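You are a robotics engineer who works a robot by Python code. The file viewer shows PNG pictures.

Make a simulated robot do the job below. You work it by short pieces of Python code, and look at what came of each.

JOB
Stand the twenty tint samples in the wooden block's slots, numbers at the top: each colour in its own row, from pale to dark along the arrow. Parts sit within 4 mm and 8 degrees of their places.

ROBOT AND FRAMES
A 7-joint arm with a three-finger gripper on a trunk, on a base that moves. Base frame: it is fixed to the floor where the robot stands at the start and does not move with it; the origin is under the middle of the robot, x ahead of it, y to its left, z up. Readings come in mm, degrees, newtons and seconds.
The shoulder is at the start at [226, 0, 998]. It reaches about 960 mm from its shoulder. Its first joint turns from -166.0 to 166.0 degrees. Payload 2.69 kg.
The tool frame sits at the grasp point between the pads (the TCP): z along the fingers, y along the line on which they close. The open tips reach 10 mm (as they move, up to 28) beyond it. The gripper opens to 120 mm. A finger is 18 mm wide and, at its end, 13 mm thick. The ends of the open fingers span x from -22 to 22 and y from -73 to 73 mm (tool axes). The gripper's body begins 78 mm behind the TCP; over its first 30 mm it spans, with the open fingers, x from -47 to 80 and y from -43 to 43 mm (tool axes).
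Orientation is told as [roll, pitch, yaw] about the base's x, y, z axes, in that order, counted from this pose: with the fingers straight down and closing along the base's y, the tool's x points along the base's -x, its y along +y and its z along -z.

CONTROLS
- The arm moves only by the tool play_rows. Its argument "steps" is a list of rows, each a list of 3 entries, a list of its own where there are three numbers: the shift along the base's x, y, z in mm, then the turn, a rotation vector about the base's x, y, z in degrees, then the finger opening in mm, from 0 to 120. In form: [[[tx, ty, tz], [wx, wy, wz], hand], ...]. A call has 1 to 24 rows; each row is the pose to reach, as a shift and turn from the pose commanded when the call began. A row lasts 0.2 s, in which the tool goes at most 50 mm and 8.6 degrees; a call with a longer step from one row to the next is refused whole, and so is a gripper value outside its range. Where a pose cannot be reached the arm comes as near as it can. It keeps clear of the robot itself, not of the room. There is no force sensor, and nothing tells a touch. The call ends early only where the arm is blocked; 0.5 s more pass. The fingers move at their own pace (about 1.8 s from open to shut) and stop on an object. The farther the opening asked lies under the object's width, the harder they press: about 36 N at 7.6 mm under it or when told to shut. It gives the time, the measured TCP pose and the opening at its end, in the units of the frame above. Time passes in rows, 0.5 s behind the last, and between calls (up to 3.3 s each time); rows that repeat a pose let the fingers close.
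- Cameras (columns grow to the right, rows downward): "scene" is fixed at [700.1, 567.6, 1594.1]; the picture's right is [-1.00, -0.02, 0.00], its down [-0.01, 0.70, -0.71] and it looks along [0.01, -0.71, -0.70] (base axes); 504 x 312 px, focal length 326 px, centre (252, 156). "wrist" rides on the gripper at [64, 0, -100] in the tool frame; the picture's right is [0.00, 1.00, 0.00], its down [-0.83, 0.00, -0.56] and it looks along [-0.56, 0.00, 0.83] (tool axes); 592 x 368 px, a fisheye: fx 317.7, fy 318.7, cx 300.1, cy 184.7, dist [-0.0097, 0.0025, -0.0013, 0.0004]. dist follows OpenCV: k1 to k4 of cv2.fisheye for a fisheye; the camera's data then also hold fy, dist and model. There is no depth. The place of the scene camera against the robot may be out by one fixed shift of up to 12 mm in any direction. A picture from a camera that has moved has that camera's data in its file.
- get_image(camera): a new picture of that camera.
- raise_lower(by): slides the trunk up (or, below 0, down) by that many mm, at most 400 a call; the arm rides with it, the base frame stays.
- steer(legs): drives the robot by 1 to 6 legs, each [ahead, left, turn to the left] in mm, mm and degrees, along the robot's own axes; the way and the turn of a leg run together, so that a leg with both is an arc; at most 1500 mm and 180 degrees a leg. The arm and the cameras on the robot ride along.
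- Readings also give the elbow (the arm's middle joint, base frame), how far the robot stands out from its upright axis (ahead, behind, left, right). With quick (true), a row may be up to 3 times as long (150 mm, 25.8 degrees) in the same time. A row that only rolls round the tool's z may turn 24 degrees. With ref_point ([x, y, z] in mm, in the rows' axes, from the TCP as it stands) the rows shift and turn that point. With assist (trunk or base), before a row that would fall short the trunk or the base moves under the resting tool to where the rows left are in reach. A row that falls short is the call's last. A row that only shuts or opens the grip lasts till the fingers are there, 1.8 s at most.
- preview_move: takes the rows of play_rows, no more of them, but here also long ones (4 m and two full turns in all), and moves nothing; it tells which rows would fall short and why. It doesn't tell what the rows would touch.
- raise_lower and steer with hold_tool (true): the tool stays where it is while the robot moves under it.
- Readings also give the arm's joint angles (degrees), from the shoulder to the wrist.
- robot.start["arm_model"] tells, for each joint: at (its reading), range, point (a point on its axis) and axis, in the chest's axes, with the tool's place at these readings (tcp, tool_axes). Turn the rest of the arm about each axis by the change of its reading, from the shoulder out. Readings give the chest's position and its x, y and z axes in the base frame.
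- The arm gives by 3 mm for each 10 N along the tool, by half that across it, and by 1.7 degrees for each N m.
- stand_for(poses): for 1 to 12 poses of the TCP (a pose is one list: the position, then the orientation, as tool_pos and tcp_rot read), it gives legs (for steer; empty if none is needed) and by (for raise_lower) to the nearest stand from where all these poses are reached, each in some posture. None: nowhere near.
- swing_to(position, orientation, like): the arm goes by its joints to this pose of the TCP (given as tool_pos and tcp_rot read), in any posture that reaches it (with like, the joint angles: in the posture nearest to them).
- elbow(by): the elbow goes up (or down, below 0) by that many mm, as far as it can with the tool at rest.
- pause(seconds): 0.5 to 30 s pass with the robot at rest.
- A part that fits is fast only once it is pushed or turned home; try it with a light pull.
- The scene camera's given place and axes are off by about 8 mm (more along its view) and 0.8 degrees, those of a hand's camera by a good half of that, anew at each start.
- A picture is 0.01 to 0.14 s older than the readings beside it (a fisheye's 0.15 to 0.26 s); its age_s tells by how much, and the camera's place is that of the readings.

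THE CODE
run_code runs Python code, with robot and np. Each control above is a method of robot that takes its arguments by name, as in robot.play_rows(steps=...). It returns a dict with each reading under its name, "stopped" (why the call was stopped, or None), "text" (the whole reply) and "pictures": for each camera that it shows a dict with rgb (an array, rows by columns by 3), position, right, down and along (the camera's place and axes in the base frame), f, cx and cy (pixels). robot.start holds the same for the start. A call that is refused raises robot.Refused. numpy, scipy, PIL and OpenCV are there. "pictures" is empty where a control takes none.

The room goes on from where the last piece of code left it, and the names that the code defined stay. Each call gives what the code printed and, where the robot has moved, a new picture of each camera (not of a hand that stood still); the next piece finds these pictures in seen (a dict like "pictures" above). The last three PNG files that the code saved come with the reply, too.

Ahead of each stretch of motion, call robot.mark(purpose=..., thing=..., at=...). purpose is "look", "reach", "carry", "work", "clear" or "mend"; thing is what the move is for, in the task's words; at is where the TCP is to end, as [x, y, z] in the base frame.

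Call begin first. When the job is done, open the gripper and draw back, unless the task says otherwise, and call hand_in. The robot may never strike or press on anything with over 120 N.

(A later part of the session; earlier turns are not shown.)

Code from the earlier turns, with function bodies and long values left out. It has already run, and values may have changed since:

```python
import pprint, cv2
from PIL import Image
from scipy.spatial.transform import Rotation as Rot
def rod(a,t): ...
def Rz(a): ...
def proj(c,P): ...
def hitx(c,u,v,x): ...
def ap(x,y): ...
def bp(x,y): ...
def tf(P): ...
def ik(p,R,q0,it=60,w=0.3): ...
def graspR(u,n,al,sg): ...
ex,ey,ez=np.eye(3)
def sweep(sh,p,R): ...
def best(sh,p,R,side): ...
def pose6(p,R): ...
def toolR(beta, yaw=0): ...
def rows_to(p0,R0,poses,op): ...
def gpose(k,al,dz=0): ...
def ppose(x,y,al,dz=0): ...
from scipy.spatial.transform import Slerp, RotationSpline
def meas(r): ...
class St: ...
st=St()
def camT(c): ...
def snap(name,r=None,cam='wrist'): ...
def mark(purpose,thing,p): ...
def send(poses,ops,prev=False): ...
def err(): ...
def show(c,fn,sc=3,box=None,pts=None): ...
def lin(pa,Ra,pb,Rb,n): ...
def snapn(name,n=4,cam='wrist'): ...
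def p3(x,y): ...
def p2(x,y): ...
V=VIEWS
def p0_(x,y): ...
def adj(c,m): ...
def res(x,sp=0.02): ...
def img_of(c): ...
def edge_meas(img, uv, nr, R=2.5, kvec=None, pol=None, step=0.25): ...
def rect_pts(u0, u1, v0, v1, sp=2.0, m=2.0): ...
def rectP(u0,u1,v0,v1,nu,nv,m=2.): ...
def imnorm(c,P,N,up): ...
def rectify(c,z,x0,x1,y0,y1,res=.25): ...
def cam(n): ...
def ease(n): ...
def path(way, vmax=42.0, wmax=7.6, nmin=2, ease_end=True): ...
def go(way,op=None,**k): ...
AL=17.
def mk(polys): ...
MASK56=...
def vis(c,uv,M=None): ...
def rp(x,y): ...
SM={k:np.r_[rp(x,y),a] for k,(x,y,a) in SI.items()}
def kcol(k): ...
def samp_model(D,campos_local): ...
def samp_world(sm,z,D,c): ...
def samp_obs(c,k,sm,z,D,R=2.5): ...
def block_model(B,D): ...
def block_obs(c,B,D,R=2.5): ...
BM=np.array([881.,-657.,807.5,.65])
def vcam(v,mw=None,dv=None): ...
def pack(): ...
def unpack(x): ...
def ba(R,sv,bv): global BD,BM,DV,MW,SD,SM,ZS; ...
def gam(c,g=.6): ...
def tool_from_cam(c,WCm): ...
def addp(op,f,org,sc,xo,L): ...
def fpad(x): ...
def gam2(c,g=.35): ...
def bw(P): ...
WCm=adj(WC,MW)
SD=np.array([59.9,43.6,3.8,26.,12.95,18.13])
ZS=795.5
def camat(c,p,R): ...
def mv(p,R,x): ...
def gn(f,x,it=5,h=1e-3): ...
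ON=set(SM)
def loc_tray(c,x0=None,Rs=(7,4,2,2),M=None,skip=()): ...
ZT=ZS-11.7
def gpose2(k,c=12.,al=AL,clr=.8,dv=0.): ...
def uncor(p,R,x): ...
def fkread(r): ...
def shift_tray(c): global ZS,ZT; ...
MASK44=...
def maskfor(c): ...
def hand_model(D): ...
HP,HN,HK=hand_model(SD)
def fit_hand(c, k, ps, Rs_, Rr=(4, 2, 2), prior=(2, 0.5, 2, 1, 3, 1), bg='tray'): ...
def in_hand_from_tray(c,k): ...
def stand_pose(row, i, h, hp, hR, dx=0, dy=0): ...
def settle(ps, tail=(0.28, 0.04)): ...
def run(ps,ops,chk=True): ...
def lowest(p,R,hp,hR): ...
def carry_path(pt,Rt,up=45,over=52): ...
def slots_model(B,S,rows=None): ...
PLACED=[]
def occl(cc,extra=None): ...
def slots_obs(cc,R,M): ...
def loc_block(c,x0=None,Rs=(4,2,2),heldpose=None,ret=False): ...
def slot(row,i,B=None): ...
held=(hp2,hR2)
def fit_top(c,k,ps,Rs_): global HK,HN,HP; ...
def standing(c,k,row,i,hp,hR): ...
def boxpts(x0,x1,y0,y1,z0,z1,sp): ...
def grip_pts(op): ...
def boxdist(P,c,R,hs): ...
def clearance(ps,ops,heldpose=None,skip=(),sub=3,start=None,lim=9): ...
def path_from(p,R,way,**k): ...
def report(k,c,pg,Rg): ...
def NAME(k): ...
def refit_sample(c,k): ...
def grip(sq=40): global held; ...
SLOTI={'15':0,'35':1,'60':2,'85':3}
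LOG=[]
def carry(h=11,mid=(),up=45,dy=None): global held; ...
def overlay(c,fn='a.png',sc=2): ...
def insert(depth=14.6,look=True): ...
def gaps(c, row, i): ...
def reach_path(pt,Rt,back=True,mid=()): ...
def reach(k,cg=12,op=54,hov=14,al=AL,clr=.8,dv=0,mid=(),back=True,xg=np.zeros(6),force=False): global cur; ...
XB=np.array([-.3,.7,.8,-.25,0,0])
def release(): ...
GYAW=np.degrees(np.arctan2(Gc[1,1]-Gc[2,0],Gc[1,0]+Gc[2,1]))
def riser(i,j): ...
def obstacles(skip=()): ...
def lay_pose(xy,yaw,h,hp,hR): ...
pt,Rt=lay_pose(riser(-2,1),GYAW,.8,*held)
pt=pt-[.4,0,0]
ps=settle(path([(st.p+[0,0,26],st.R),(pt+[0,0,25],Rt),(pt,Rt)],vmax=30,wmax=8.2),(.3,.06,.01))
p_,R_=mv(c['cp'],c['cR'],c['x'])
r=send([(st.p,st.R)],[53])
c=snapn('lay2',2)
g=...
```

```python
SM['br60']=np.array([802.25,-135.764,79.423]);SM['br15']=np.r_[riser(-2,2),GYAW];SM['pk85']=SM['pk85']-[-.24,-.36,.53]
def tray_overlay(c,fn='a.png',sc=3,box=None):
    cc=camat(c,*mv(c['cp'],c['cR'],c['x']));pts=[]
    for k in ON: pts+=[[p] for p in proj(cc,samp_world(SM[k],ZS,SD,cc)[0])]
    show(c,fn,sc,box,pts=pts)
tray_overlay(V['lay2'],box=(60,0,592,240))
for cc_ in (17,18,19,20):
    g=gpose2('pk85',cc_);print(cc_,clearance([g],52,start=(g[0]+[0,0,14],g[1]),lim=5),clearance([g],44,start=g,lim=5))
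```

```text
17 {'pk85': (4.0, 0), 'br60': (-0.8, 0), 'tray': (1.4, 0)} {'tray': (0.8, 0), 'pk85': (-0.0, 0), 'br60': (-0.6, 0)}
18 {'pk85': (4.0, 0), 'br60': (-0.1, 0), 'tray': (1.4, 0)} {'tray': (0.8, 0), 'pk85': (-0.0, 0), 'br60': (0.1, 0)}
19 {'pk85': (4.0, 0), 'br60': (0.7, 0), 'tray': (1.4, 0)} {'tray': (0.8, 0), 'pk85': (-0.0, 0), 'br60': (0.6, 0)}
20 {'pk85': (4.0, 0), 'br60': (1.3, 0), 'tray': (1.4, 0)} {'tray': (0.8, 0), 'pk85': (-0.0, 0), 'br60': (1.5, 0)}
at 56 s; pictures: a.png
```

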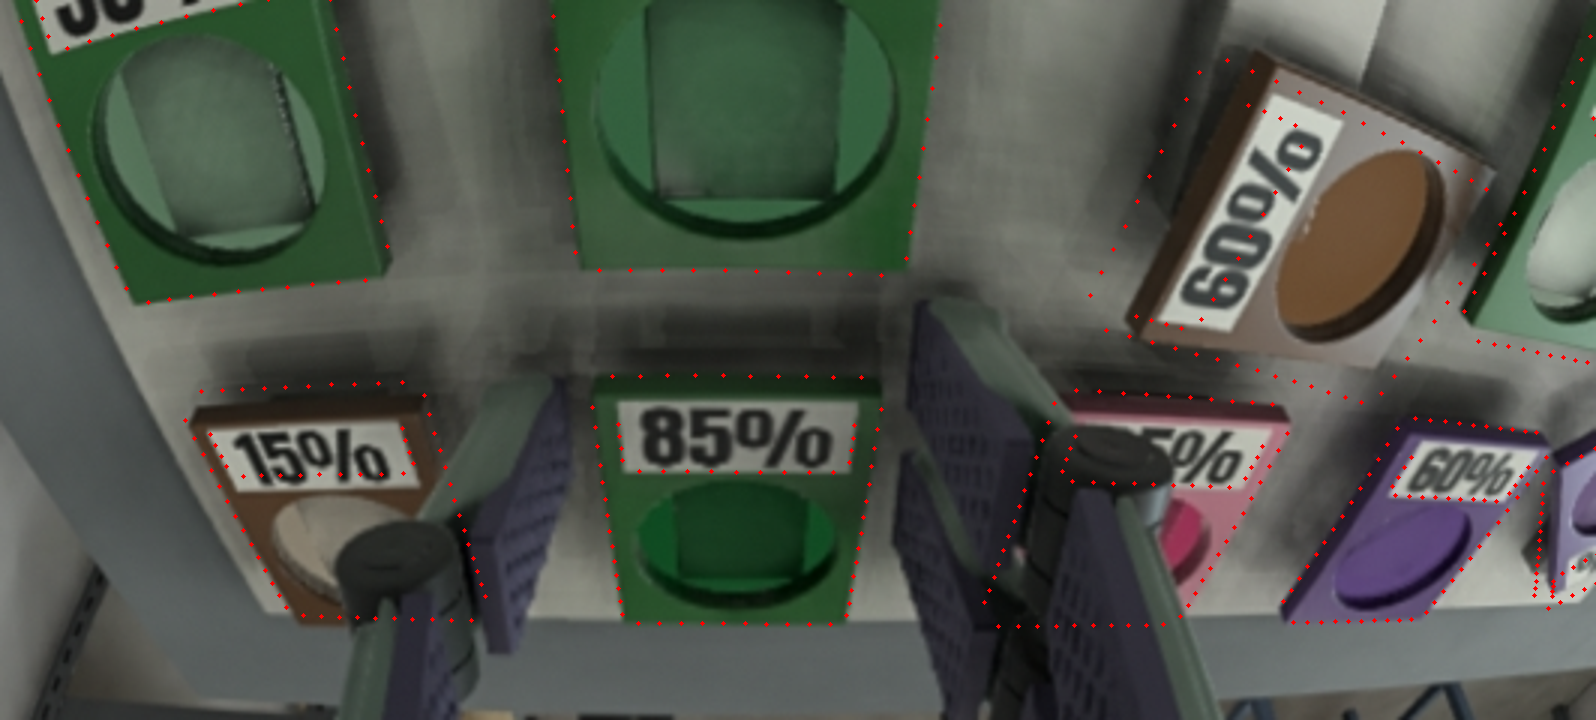

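```python
def patch(c,k,sz=260,half=50):
    cc=camat(c,*mv(c['cp'],c['cR'],c['x']));P=samp_world(SM[k],ZS,SD,cc)[0];uv=proj(cc,P);m=uv.mean(0)
    a=show(c,None,3,(m[0]-half*1.2,m[1]-half,m[0]+half*1.2,m[1]+half),pts=[[p] for p in uv[::2]]);return cv2.resize(a,(360,300))
loc_tray(V['v6'],Rs=(3,2))
L=['v6','g1','g_pk35','pre_pk60','g_pk60','pre_gr85','g_gr85','lay']
T=[patch(V[v],'br60') for v in L];Image.fromarray(np.vstack([np.hstack(T[:4]),np.hstack(T[4:])])).save('a.png')
T=[patch(V[v],'br15') for v in L];Image.fromarray(np.vstack([np.hstack(T[:4]),np.hstack(T[4:])])).save('b.png')
```

```text
at 56 s; pictures: a.png, b.png
```

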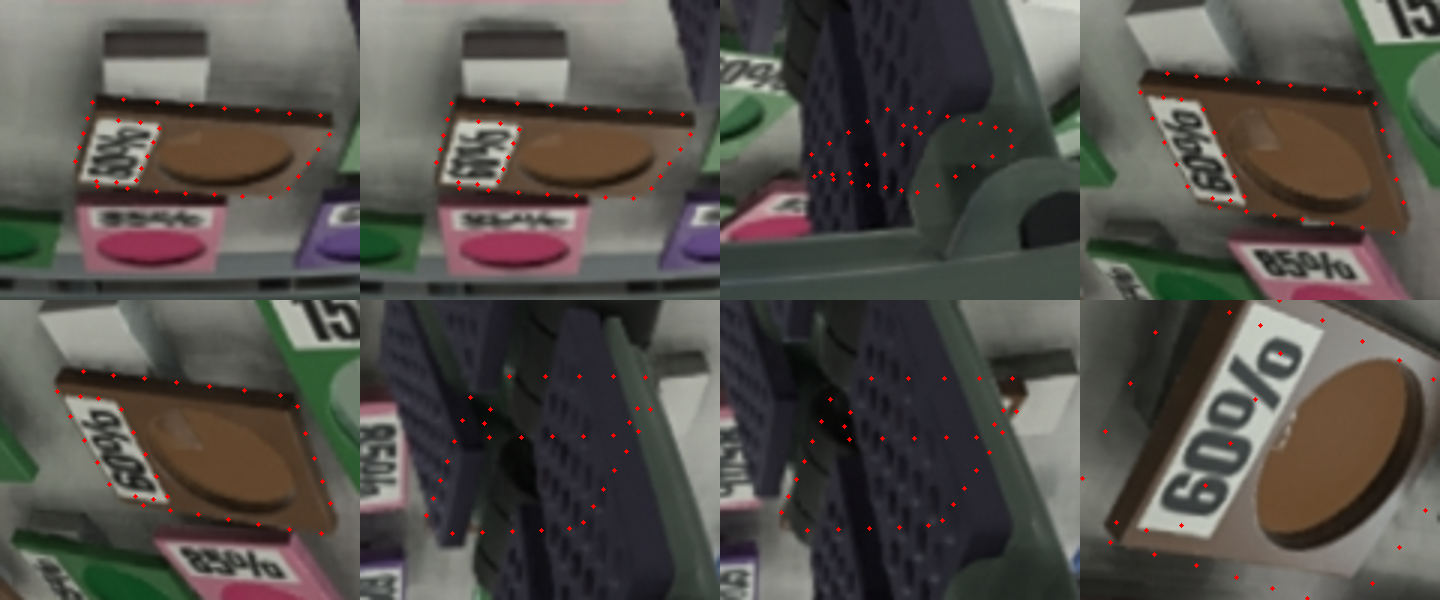

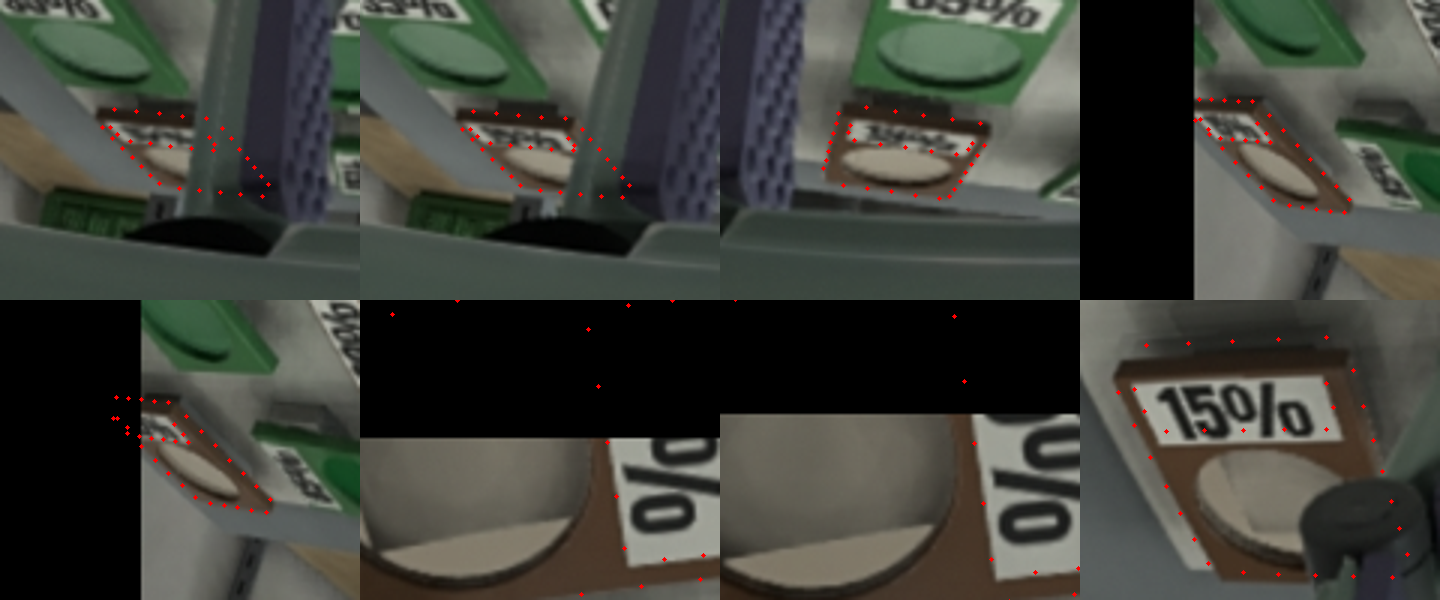

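```python
sc_=snapn('s2',6,'scene')
A=show(V['s1'],None,5,(125,160,275,295));B=show(sc_,None,5,(125,160,275,295));Image.fromarray(np.hstack([A,B])).save('a.png')
c=V['lay2'];cc=camat(c,*mv(c['cp'],c['cR'],c['x']));show(c,'b.png',10,(425,5,570,135))
```

```text
at 56 s; pictures: a.png, b.png
```

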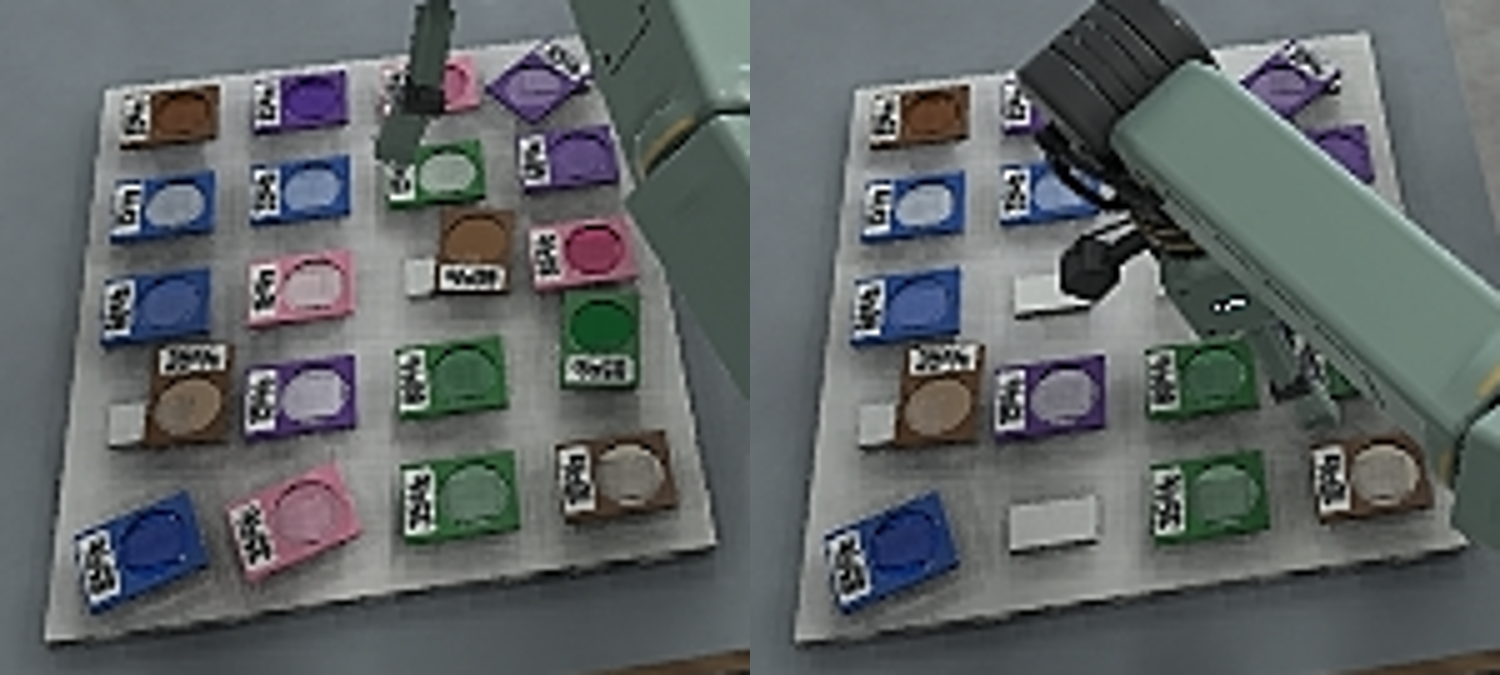

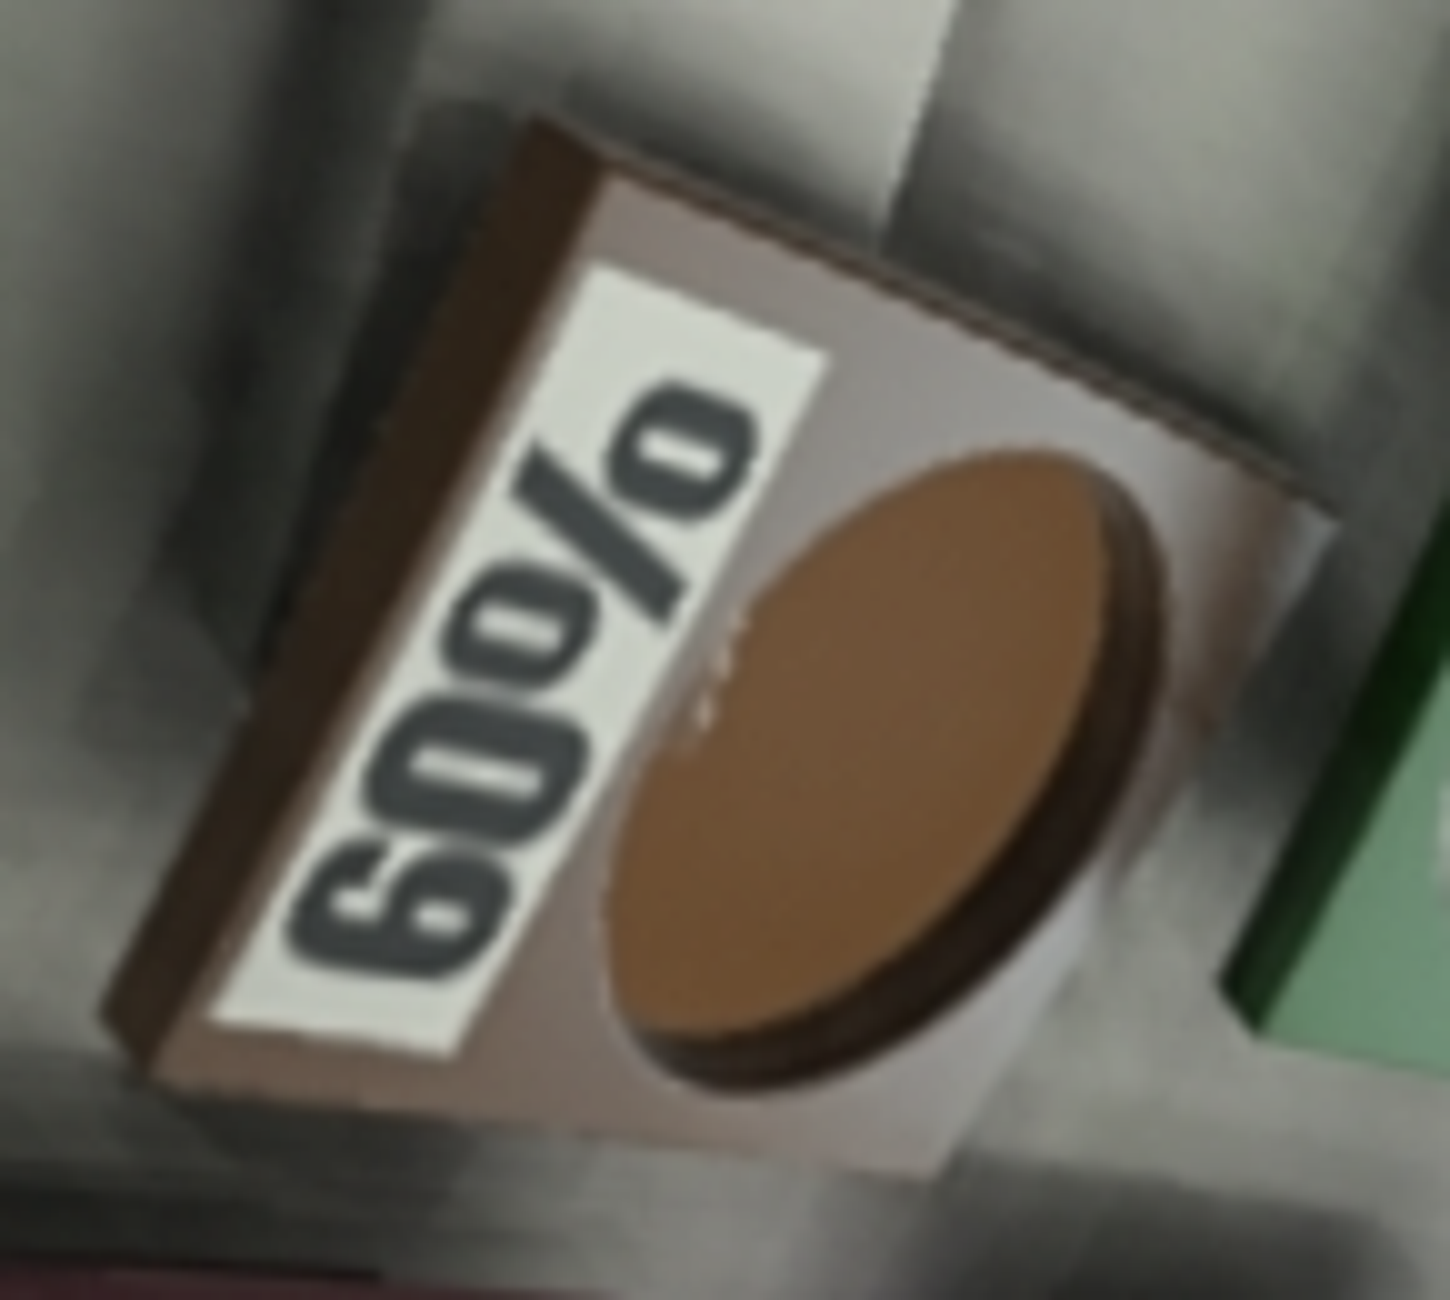

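```python
def z10(x,y): return np.array([425+x/10-.5,5+y/10-.5])
PP=np.array([[30,-21.9,0],[30,21.9,0],[-30,-21.9,0],[-30,21.9,0],[30,-21.9,-3.9],[30,21.9,-3.9],[28.9,-18.13,0],[28.9,18.13,0],[12.95,-18.13,0],[12.95,18.13,0]])
UU=np.array([z10(*u) for u in [(608,170),(150,1078),(1340,520),(935,1185),(538,115),(98,1018),(592,262),(210,1020),(832,355),(453,1058)]])
p0_b,R0_b=np.r_[SM['br60'][:2],ZS],Rz(SM['br60'][2])
def f(x):
    p,R=mv(p0_b,R0_b,x);e=((proj(cc,PP@R.T+p)-UU)/.5).ravel();return e,len(e)
x,med,sd=gn(f,np.zeros(6),12);print(x,med,sd);p,R=mv(p0_b,R0_b,x)
print((np.array([[a*30,b*22,-4] for a in(1,-1) for b in(1,-1)])@R.T+p)-[0,0,ZT],riser(-1,0))
TILT={'br60':(p,R)}
_ob2=obstacles
def obstacles(skip=()):
    O=_ob2(skip)
    for k,(p,R) in TILT.items():
        if k in O:O[k]=(p-2*R[:,2],R,np.array([30,22,2]))
    return O
print(refit_sample(c,'br15'))
for cc_ in (16,17,18,19,20):
    g=gpose2('pk85',cc_);print(cc_,clearance([g],52,start=(g[0]+[0,0,14],g[1]),lim=5),clearance([g],44,start=g,lim=5))
```

```text
[ 2.166 -4.894 -2.357 13.314  0.643 -0.889] 0.4188720820800427 [0.254 0.331 0.433 0.297 0.339 0.21 ]
[[ 788.822 -106.887   13.377]
 [ 831.931 -115.354   10.959]
 [ 776.827 -164.12    -0.057]
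 [ 819.937 -172.587   -2.475]] [ 822.699 -124.815]
(array([-3.41, -0.18,  1.06]), np.float64(0.15), np.int64(32))
16 {'pk85': (4.0, 0), 'br60': (1.6, 0), 'tray': (1.4, 0)} {'tray': (0.8, 0), 'pk85': (-0.0, 0), 'br60': (2.1, 0)}
17 {'pk85': (4.0, 0), 'br60': (2.6, 0), 'tray': (1.4, 0)} {'tray': (0.8, 0), 'pk85': (-0.0, 0), 'br60': (3.0, 0)}
18 {'pk85': (4.0, 0), 'br60': (3.6, 0), 'tray': (1.4, 0)} {'tray': (0.8, 0), 'pk85': (-0.0, 0), 'br60': (3.9, 0)}
19 {'pk85': (4.0, 0), 'tray': (1.4, 0), 'br60': (4.6, 0)} {'tray': (0.8, 0), 'pk85': (-0.0, 0), 'br60': (4.9, 0)}
20 {'pk85': (4.0, 0), 'tray': (1.4, 0)} {'tray': (0.8, 0), 'pk85': (-0.0, 0)}
at 56 s; pictures: none, as the robot has not moved
```

```python
_lt=loc_tray
def loc_tray(c,x0=None,Rs=(7,4,2,2),M=None,skip=()): return _lt(c,x0,Rs,M,tuple(skip)+tuple(TILT))
pg,Rg=gpose2('pk85',18);p=pg+[-.8,-.3,14]
ps=settle(path([(st.p+[0,0,30],st.R),(p+[0,0,16],Rg),(p,Rg)],vmax=30),(.3,.06,.01));print(len(ps),clearance(ps,52,lim=5))
mark('reach',NAME('pk85'),pg);r=run(ps,52);cur=dict(k='pk85',cg=18,al=AL,clr=.8,dv=0,op=52)
c=snapn('pre_pk85',2);print(loc_tray(c)[:3]);report('pk85',c,pg,Rg);tray_overlay(c,sc=2)
```

```text
8 {'gr85': (3.0, 0)}
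(array([-0.858,  1.169, -1.056,  0.307, -0.381, -0.249]), np.float64(0.3946633945854242), 277)
pk85 true-goal [-1.7  0.9 12.9] [ 0.3 -0.4 -0.2]
at 58 s; pictures: scene, wrist, a.png
```

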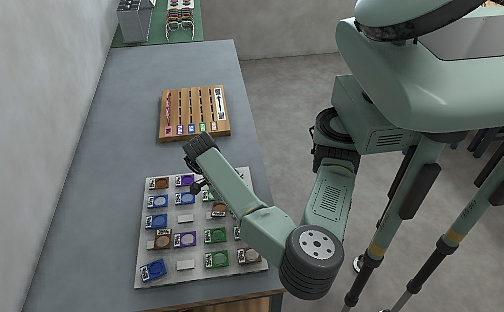

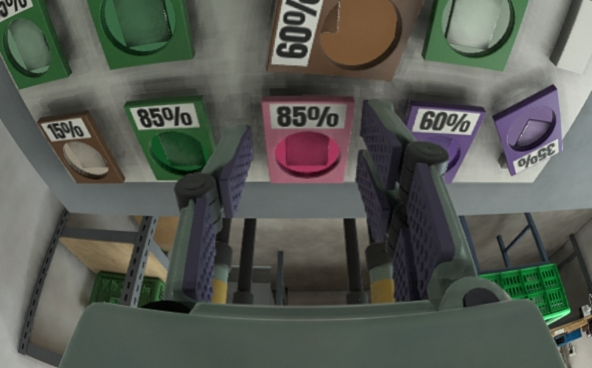

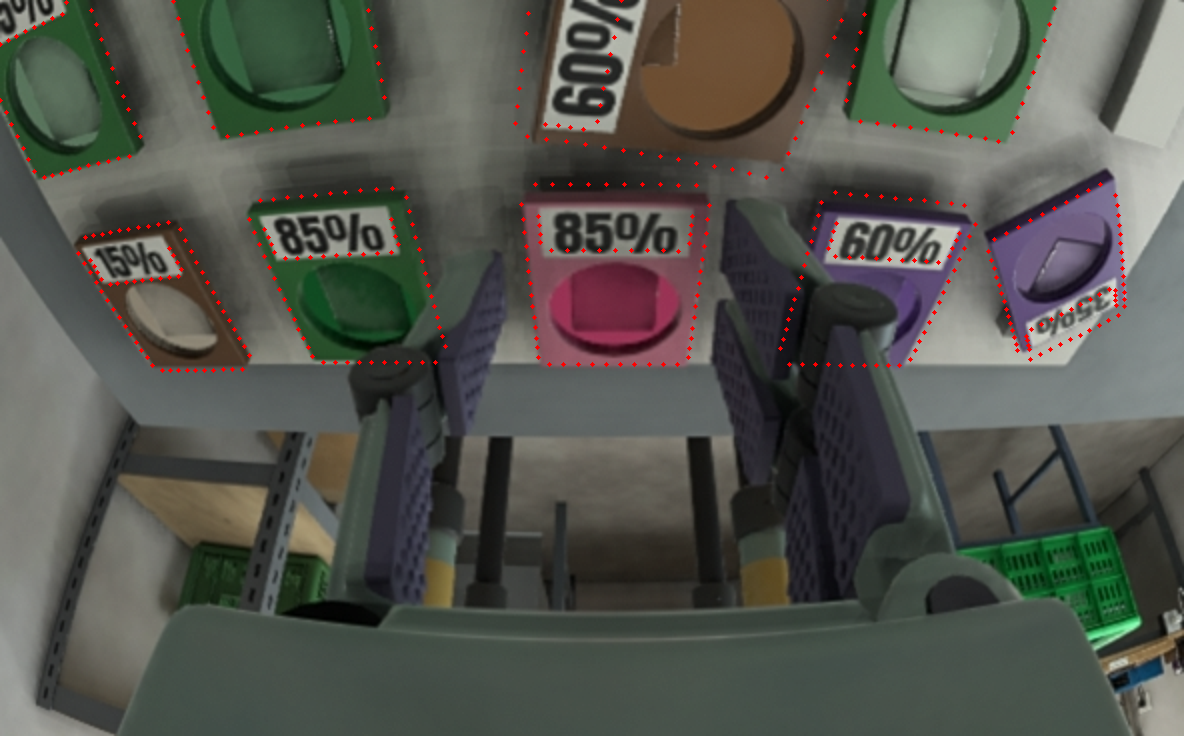

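```python
def loc_joint(c,sig=.6,upd=True):
    x=c['x'].copy();cc=camat(c,*mv(c['cp'],c['cR'],x));sm={k:SM[k].copy() for k in ON if k not in TILT}
    for R in (3,2):
        O={}
        for k in sm:
            if vis(cc,proj(cc,samp_world(sm[k],ZS,SD,cc)[0])).sum()<20: continue
            uv,n,ok=samp_obs(cc,k,sm[k],ZS,SD,R)
            if ok.sum()>=16:O[k]=(uv,n,ok,samp_model(SD,Rz(sm[k][2]).T@(cc['position']-np.r_[sm[k][:2],ZS]))[0])
        ks=list(O);s0=np.concatenate([SM[k] for k in ks])
        def f(z):
            c2=camat(c,*mv(c['cp'],c['cR'],z[:6]));e=[]
            for j,k in enumerate(ks):
                uv,n,ok,P=O[k];q=z[6+3*j:9+3*j];e.append(((proj(c2,P[ok]@rod(ez,np.radians(q[2])).T+[q[0],q[1],ZS])-uv[ok])*n[ok]).sum(1)/.5)
            e=np.concatenate(e);return np.r_[e,z[:2]/1.5,z[2]/.8,z[3:6]/.2,(z[6:]-s0)/sig],len(e)
        z,med,sd=gn(f,np.r_[x,np.concatenate([sm[k] for k in ks])],3);x=z[:6];cc=camat(c,*mv(c['cp'],c['cR'],x))
        for j,k in enumerate(ks):sm[k]=z[6+3*j:9+3*j]
    big={k:(sm[k]-SM[k]).round(1).tolist() for k in ks if np.abs(sm[k]-SM[k]).max()>.8}
    if upd:
        for k in ks:SM[k]=sm[k]
    c['x']=x;return x.round(2),round(med,2),big
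print(loc_joint(V['pre_pk85']))
g=grip()
assert 42<st.r['opening']<45.5
c=carry(14,dy=0.);overlay(c,sc=2)
```

```text
(array([ 0.08,  1.6 , -0.33, -0.01,  0.34,  0.  ]), np.float64(0.13), {'pk85': [-1.9, 0.2, 0.1], 'pu35': [0.9, -1.5, 0.4], 'br15': [0.9, 0.2, -0.3]})
refit (array([-0.03, -0.  ,  0.01]), np.float64(0.15), np.int64(65))
pk85 true-goal [ 0.1 -0.6  0.2] [-0.2 -0.2 -0.1]
t 59.8 op 44.0 hand [-12.3  -0.1  26.9] [-0.05  0.57 -0.19 -0.21 -0.13  0.4 ] 0.11 [ 0.05 -0.03 -0.21 -0.42  0.12]
clear {'pk@2': (2.6, 19)} 20
t 63.9 op 44.0 inhand shift [ 0.04  0.04 -0.08 -0.05  0.1  -0.19] 0.17 [ 0.04 -0.07 -0.15 -0.36  0.15]
off [-0.46  0.66  1.47 -0.38 -0.04 -0.17] 0.31 181 [0.2  0.13 0.26] read [-0.   -0.87 -0.24] [-0.17  0.02 -0.27] [45.7, 98.3, 117.9, 55.9, 138.8, 90.5, -108.7]
at 64 s; pictures: scene, wrist, a.png
```

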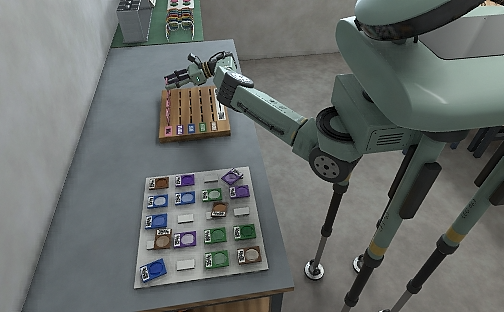

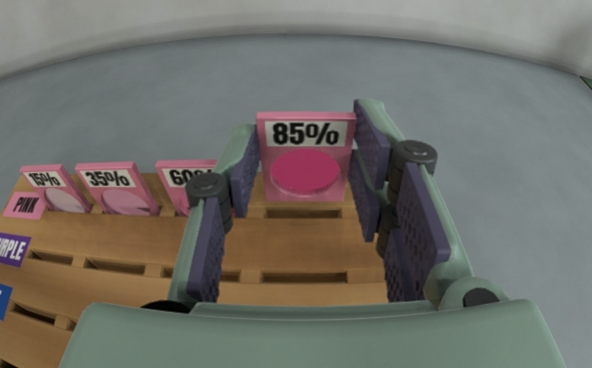

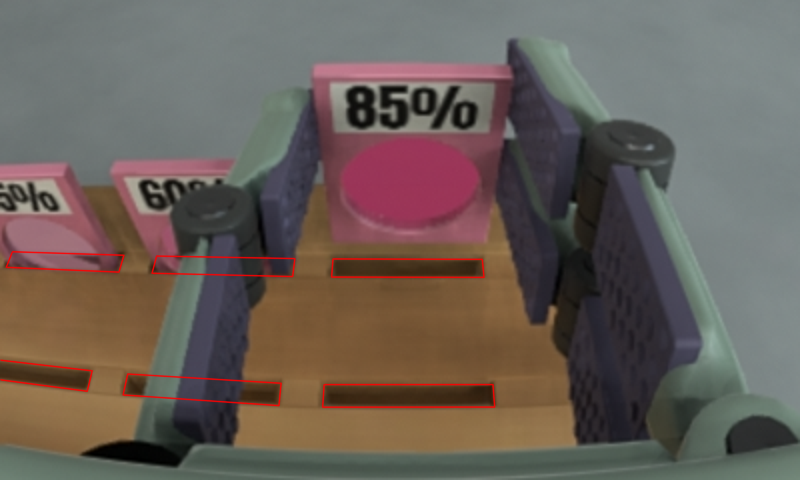

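```python
def insert(depth=14.3,hs=(7,1.5,-5,-11)):
    k=cur['k'];row,i=k[:2],SLOTI[k[2:]];x=V['h_'+k]['x']
    ps=[uncor(*stand_pose(row,i,h,*held,dy=cur['dy']),x) for h in tuple(hs)+(-depth+.5,-depth)]
    r=run(ps,st.op,False);c=snapn('i_'+k,2);PLACED.append((row,i))
    x2,med,n,sd=loc_block(c,x,heldpose=held);pt,Rt=mv(c['cp'],c['cR'],x2)
    d=Rz(BM[3]).T@(Rt@(held[0]+held[1]@[-30,0,-1.95])+pt-slot(row,i))
    cc=dict(c);cc.update(WCm);m=HK>=2;P=HP[m]@held[1].T+held[0];uv,n_=imnorm(cc,P,HN[m]@held[1].T,held[1][:,2])
    off,sg=edge_meas(img_of(c),uv,n_,4,np.where(HK[m][:,None]<3,kcol(k),-kcol(k)));sl=[round(float(np.median(off[HK[m]==j])),2) for j in(3,2)]
    print('t',r['t'],'op',r['opening'],'bottom edge',d.round(2),'off',x2.round(2),round(med,2),n,'slip px',sl,'read',*err());cur['d']=d;cur['slip']=sl
    return c
def release():
    k=cur['k'];row,i=k[:2],SLOTI[k[2:]];d=cur['d']
    assert d[2]<-12 and abs(cur['slip'][0])<1.2,'not at depth'
    mark('clear',NAME(k),st.p+[-23,0,22])
    r=send([(st.p,st.R)],[47.5 if i else 49])
    c=snapn('r_'+k,2);c['M']=MASK44|MASK56;x=loc_block(c,V['i_'+k]['x'],heldpose=held)[0];G=gaps(c,row,i)
    if i:
        a=G['left_in']-(22+G['samples'][0].mean());b=57.92-22+G['samples'][1].mean()-G['left_out'];cur['bdy']=float(np.clip((b-a)/2,-1.2,1.2))
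        print('released',r['t'],r['opening'],'off',x[:3].round(2),'gaps',round(a,2),round(b,2),G['samples'])
    else: cur['bdy']=0.;print('released',r['t'],r['opening'],'off',x[:3].round(2),G['samples'])
    return c
cur['dy']=-.5
c=insert(14.3,(11.5,7,1.5,-5,-11));c=release();show(c,'a.png',3,(0,90,440,300))
```

```text
t 65.6 op 44.0 bottom edge [ -0.17  -1.15 -14.21] off [-0.62 -0.4   1.57 -0.09 -0.04  0.21] 0.3 116 slip px [0.41, 0.29] read [-0.63 -0.73 -0.34] [-0.01 -0.23 -0.01]
released 66.2 47.0 off [-1.07 -0.45  0.91] gaps 1.0 0.86 [array([-0.89, -0.98]), array([-0.03,  0.05])]
at 66 s; pictures: scene, wrist, a.png
```

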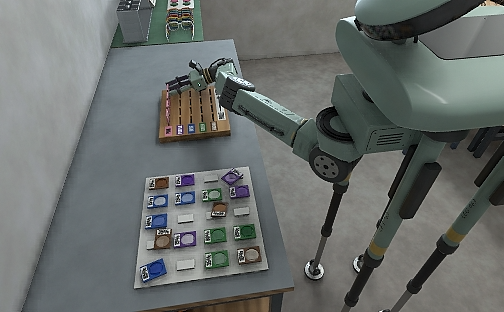

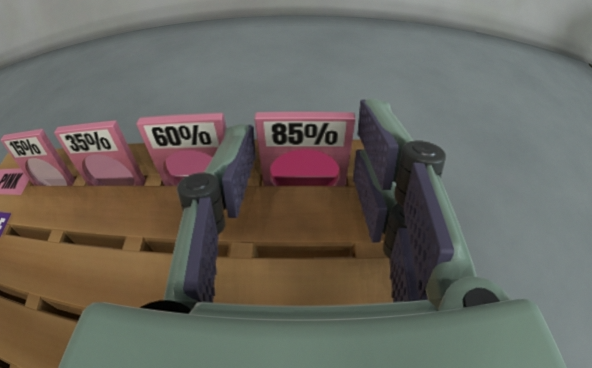

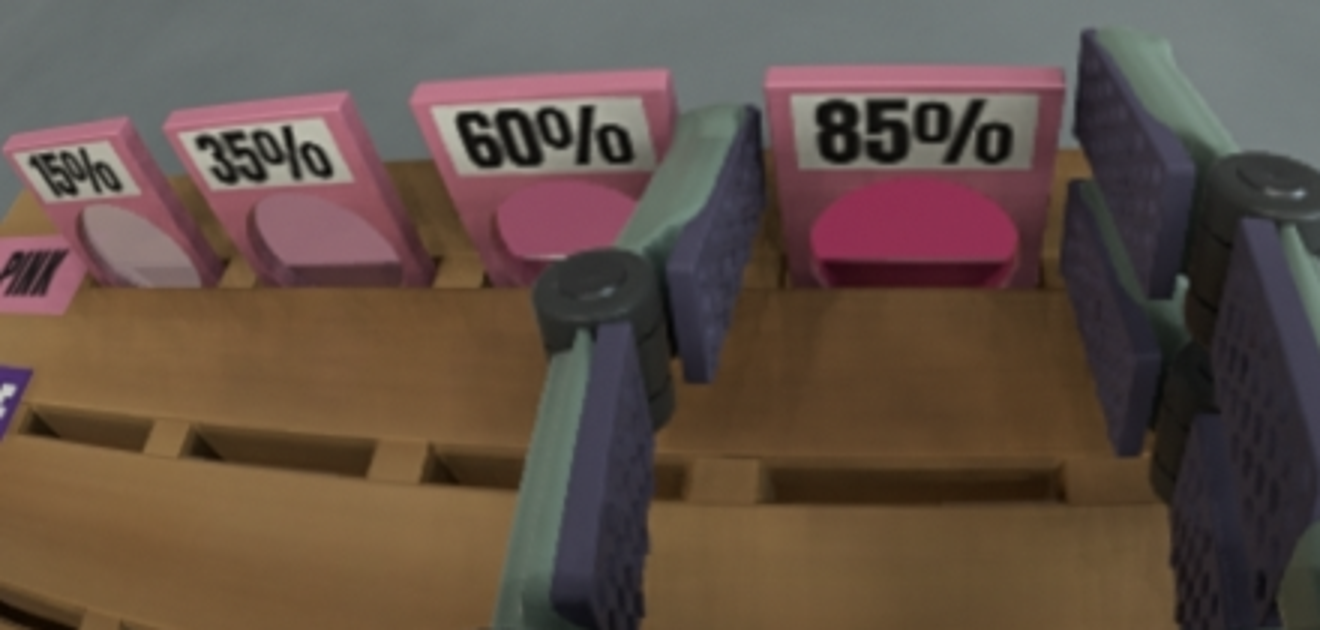

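```python
def reach(k,cg=12,op=54,hov=15,al=AL,clr=.8,dv=0,mid=(),back=True,xg=np.array([.5,.5,0,0,0,0]),force=False):
    global cur
    pg,Rg=gpose2(k,cg,al,clr,dv);p,R=uncor(pg+[0,0,hov],Rg,xg);ps=reach_path(p,R,back,mid);n0=cur['npre'];ops=[st.op]*n0+[op]*(len(ps)-n0)
    cl=clearance(ps,ops,lim=5);print('clear',cl,len(ps))
    if not force and any(v[0]<.5 and not('@' in kk and v[1]<n0) for kk,v in cl.items()): raise RuntimeError('too near')
    t=send(ps[:24],ops[:24],True)
    if 'every row' not in t: raise RuntimeError(t)
    mark('reach',NAME(k),pg)
    r=run(ps,ops,False);cur=dict(k=k,cg=cg,al=al,clr=clr,dv=dv,op=op)
    c=snapn('pre_'+k,2);loc_tray(c);print('t',r['t'],'off',*loc_joint(c),'read',*err(),r['joint angles'])
    pg,Rg=gpose2(k,cg,al,clr,dv);report(k,c,pg,Rg)
    print('down',clearance([(pg,Rg)],op,start=(pg+[0,0,hov],Rg),lim=4),'shut',clearance([(pg,Rg)],44,start=(pg,Rg),lim=3,sub=1,skip=(k,'tray')))
    return c
c=reach('pu15',20,op=52);tray_overlay(c,sc=2)
```

```text
clear {'pk@2': (0.2, 0), 'pk@3': (0.6, 0)} 23
t 71.1 off [-0.07 -0.08 -0.61  0.11  0.18 -0.18] 0.14 {'pu35': [1.0, 0.6, 0.2], 'br15': [0.2, 0.3, -0.8]} read [ 0.77 -1.09  0.61] [ 0.09 -0.2  -0.02] [-58.4, 100.9, 89.6, 101.8, 67.8, 100.6, -43.8]
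pu15 true-goal [-0.7 -0.5 14.4] [ 0.1  0.2 -0.1]
down {'pu15': (4.0, 0), 'tray': (1.4, 0), 'br35': (2.5, 0)} shut {'br35': (2.8, 0)}
at 71 s; pictures: scene, wrist, a.png
```

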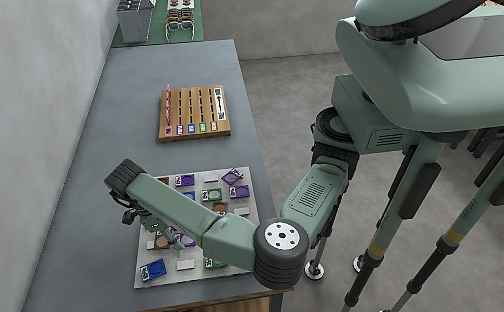

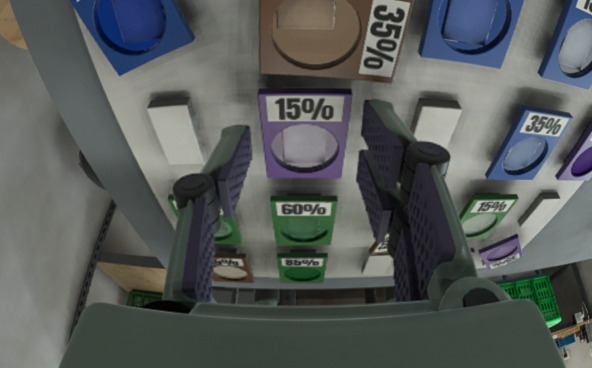

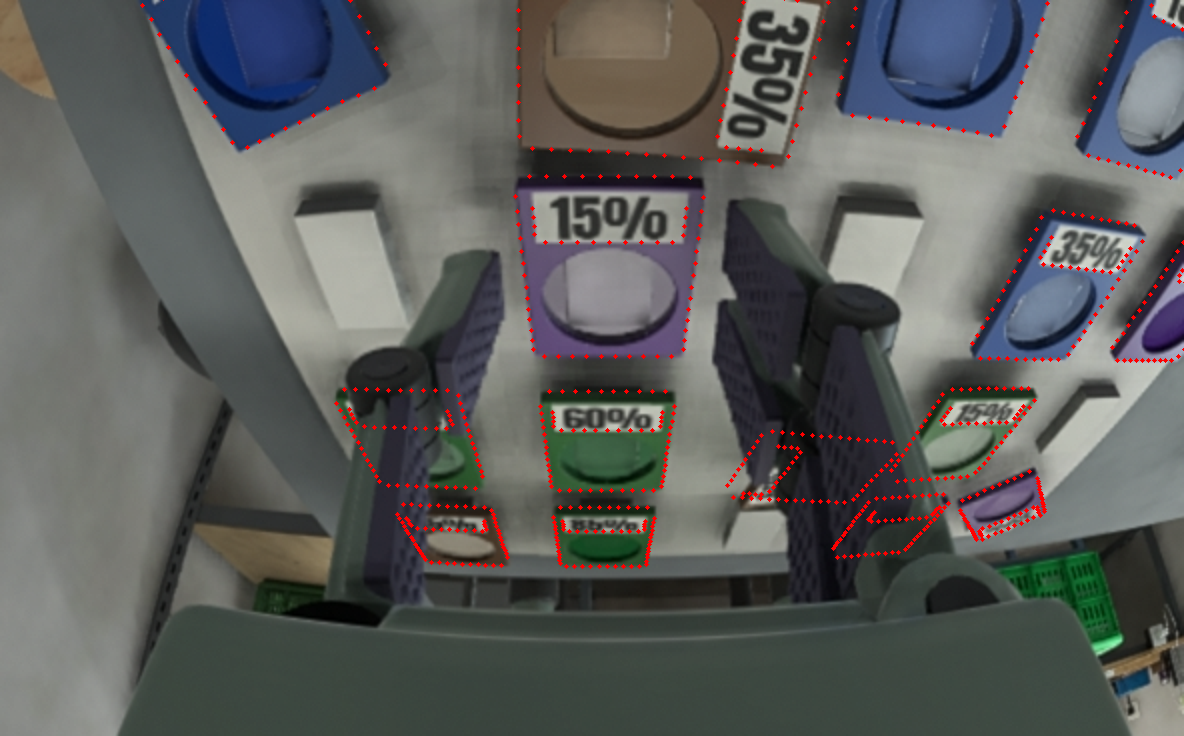

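```python
def carry(h=11,mid=(),up=45,dy=None,lift=True):
    global held
    k=cur['k'];row,i=k[:2],SLOTI[k[2:]];ON.discard(k)
    cur['dy']=(-.4 if i else 0.2) if dy is None else dy
    pt,Rt=uncor(*stand_pose(row,i,h,*held,dy=cur['dy']),XB)
    pre=[(st.p+[0,0,10],st.R)] if lift else []
    way=[(st.p+[0,0,up],st.R)]+list(mid)
    if i: 
        p1=stand_pose(row,0,62,*held)[0]+[-10,45,0];f=np.linalg.norm(p1-way[-1][0]);f=f/(f+np.linalg.norm(p1-pt)*.5)
        R1=Slerp([0,1],Rot.from_matrix([way[-1][1],Rt]))(f).as_matrix()
        way+=[(p1,R1),(pt+[0,0,62-h],Rt)]
    else: way+=[(pt+[0,0,35],Rt)]
    ps=pre+settle(path_from(*(pre[-1] if pre else (st.p,st.R)),way+[(pt,Rt)],vmax=47,wmax=8.2),(.3,.06,.01))
    cl=clearance(ps,44,held,lim=8);cl={a:v for a,v in cl.items() if not((a=='tray' or a=='table' or 'riser' in a) and v[1]==0)};print('clear',cl,len(ps))
    if any(v[0]<.5 for v in cl.values()): raise RuntimeError('too near')
    t=send(ps[:24],st.op,True)
    if 'every row' not in t: raise RuntimeError(t)
    mark('carry',NAME(k)+' to its slot',stand_pose(row,i,-15,*held)[0])
    r=run(ps,st.op,False);c=snapn('h_'+k,3)
    h2,x,med,rs=fit_hand(c,k,*held,bg='block',prior=(2,1,2,1,2,1.5));print('t',r['t'],'op',r['opening'],'inhand shift',x.round(2),round(med,2),rs.round(2));cur['held0']=held;held=h2;cur['hx']=x;cur['hmed']=med
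    x,med,n,sd=loc_block(c,XB,heldpose=held);print('off',x.round(2),round(med,2),n,sd[:3].round(2),'read',*err(),r['joint angles']);LOG.append((k,x,err()));cur['bmed']=med
    return c
g=grip()
assert 42<st.r['opening']<45.5
c=carry(10);overlay(c,sc=2)
```

```text
refit (array([ 0.  , -0.  , -0.01]), np.float64(0.1), np.int64(55))
pu15 true-goal [ 0.2 -0.5  0.1] [-0.3  0.2 -0.1]
t 72.4 op 44.3 hand [-10.3  -0.6  26.5] [-0.03  0.01  0.1  -0.08  0.14 -0.03] 0.07 [-0.01  0.02   nan -0.   -0.05]
clear {'br35': (3.7, 0)} 18
t 76.1 op 44.3 inhand shift [ 0.18  0.48 -0.2   0.06  0.1   0.28] 0.14 [-0.    0.24 -0.13 -0.41 -0.07]
off [-0.37  1.15  0.47 -0.3   0.14 -0.23] 0.24 209 [0.11 0.11 0.13] read [-1.05  0.1  -0.5 ] [ 0.02  0.04 -0.16] [20.6, 107.0, 113.3, 105.5, 138.3, 107.1, -125.1]
at 76 s; pictures: scene, wrist, a.png
```

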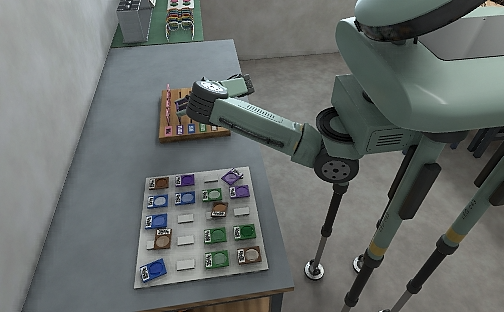

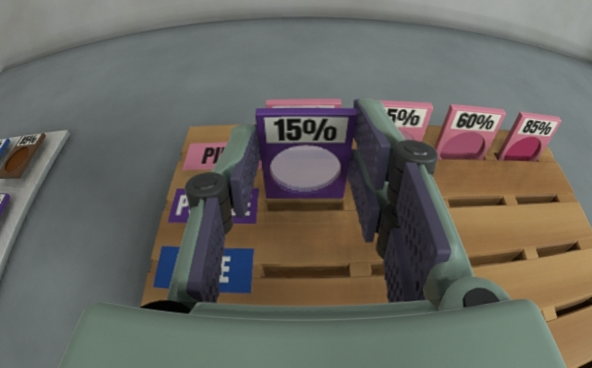

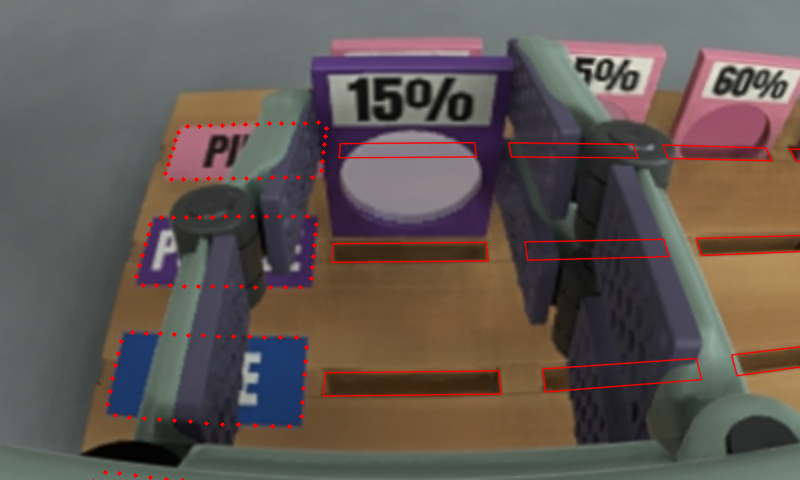

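```python
c=insert(14.3,(6,1.5,-5,-11));c=release()
def riser_in(k,i,j):
    C=np.array([[a*22,b*12,0] for a,b in((1,1),(1,-1),(-1,-1),(-1,1))])@Rz(GYAW).T+np.r_[riser(i,j)-SM[k][:2],0];return (C@Rz(SM[k][2]))[:,:2]
print(SM['pu35'],riser_in('pu35',-2,-2))
for cc_ in (8,10,12,14,16):
    g=gpose2('pu35',cc_,clr=1.);print(cc_,clearance([g],44,start=g,lim=4,sub=1))
```

```text
t 77.4 op 44.3 bottom edge [  0.19   0.25 -11.61] off [-0.17  0.85  3.16 -0.01  0.14  0.06] 0.24 190 slip px [0.28, 0.35] read [-0.08  0.5  -0.54] [0.31 0.08 0.08]
Traceback (most recent call last):
  File "code63", line 2, in <module>
    c=insert(14.3,(6,1.5,-5,-11));c=release()
                                    ~~~~~~~^^
  File "code60", line 14, in release
    assert d[2]<-12 and abs(cur['slip'][0])<1.2,'not at depth'
           ^^^^^^^^^^^^^^^^^^^^^^^^^^^^^^^^^^^^
AssertionError: not at depth
at 77 s; pictures: scene, wrist
```

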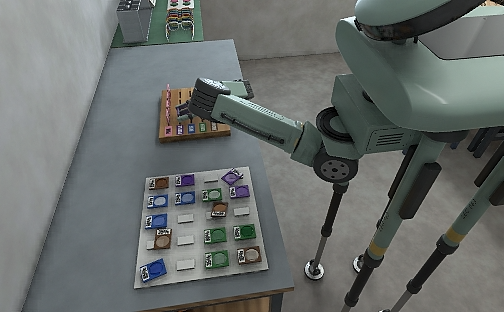

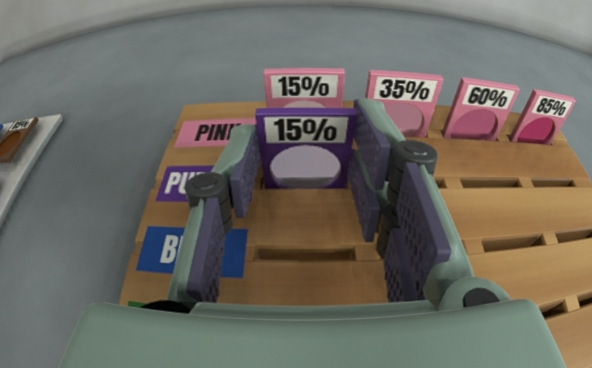

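```python
def release():
    k=cur['k'];row,i=k[:2],SLOTI[k[2:]];d=cur['d']
    assert d[2]<-10.5 and err()[0][2]<1.8 and abs(cur['slip'][0])<1.2,'not at depth'
    mark('clear',NAME(k),st.p+[-23,0,22])
    r=send([(st.p,st.R)],[47.5 if i else 49])
    c=snapn('r_'+k,2);c['M']=MASK44|MASK56;x=loc_block(c,V['i_'+k]['x'],heldpose=held)[0];G=gaps(c,row,i)
    # top of the released sample, from its label's lower edge
    cc=camat(c,*mv(c['cp'],c['cR'],x));Rb=Rz(BM[3]);P=slot(row,i)+np.array([[-1.95,y,27.15] for y in np.linspace(-15,15,12)])@Rb.T
    uv,n=imnorm(cc,P,np.tile(-ez,(12,1)),Rb@ex);off,_=edge_meas(img_of(c),uv,n,5,-kcol(row));dz=-np.median(off/np.linalg.norm(proj(cc,P-ez)-uv,axis=1))
    cur['bdy']=0.;txt=''
    if i:
        a=G['left_in']-(22+G['samples'][0].mean());b=57.92-22+G['samples'][1].mean()-G['left_out'];cur['bdy']=float(np.clip((b-a)/2,-1.2,1.2));txt='gaps %.2f %.2f'%(a,b)
    print('released',r['t'],r['opening'],'off',x[:3].round(2),txt,'y',G['samples'],'label dz %.2f'%dz)
    return c
c=release()
def riser_in(k,i,j):
    C=np.array([[a*22,b*12,0] for a,b in((1,1),(1,-1),(-1,-1),(-1,1))])@Rz(GYAW).T+np.r_[riser(i,j)-SM[k][:2],0];return (C@Rz(SM[k][2]))[:,:2]
print(SM['pu35'],riser_in('pu35',-2,-2))
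for cc_ in (8,10,12,14,16):
    g=gpose2('pu35',cc_,clr=1.);print(cc_,clearance([g],44,start=g,lim=4,sub=1))
```

```text
released 78.0 49.4 off [-0.05  1.03  0.1 ]  y [array([0.49, 0.32])] label dz -0.20
[ 749.756 -264.405 -140.463] [[-14.185   1.253]
 [  1.245  19.636]
 [ 34.947  -8.651]
 [ 19.518 -27.034]]
8 {'tray': (1.0, 0), 'pu35': (-0.0, 0), 'riser-2,-2': (0.8, 0)}
10 {'tray': (1.0, 0), 'pu35': (-0.0, 0), 'riser-2,-2': (-0.5, 0)}
12 {'tray': (1.0, 0), 'pu35': (-0.0, 0), 'riser-2,-2': (-1.5, 0)}
14 {'tray': (1.0, 0), 'pu35': (-0.0, 0), 'riser-2,-2': (-1.5, 0)}
16 {'tray': (1.0, 0), 'pu35': (-0.0, 0), 'riser-2,-2': (-2.4, 0)}
at 78 s; pictures: scene, wrist
```

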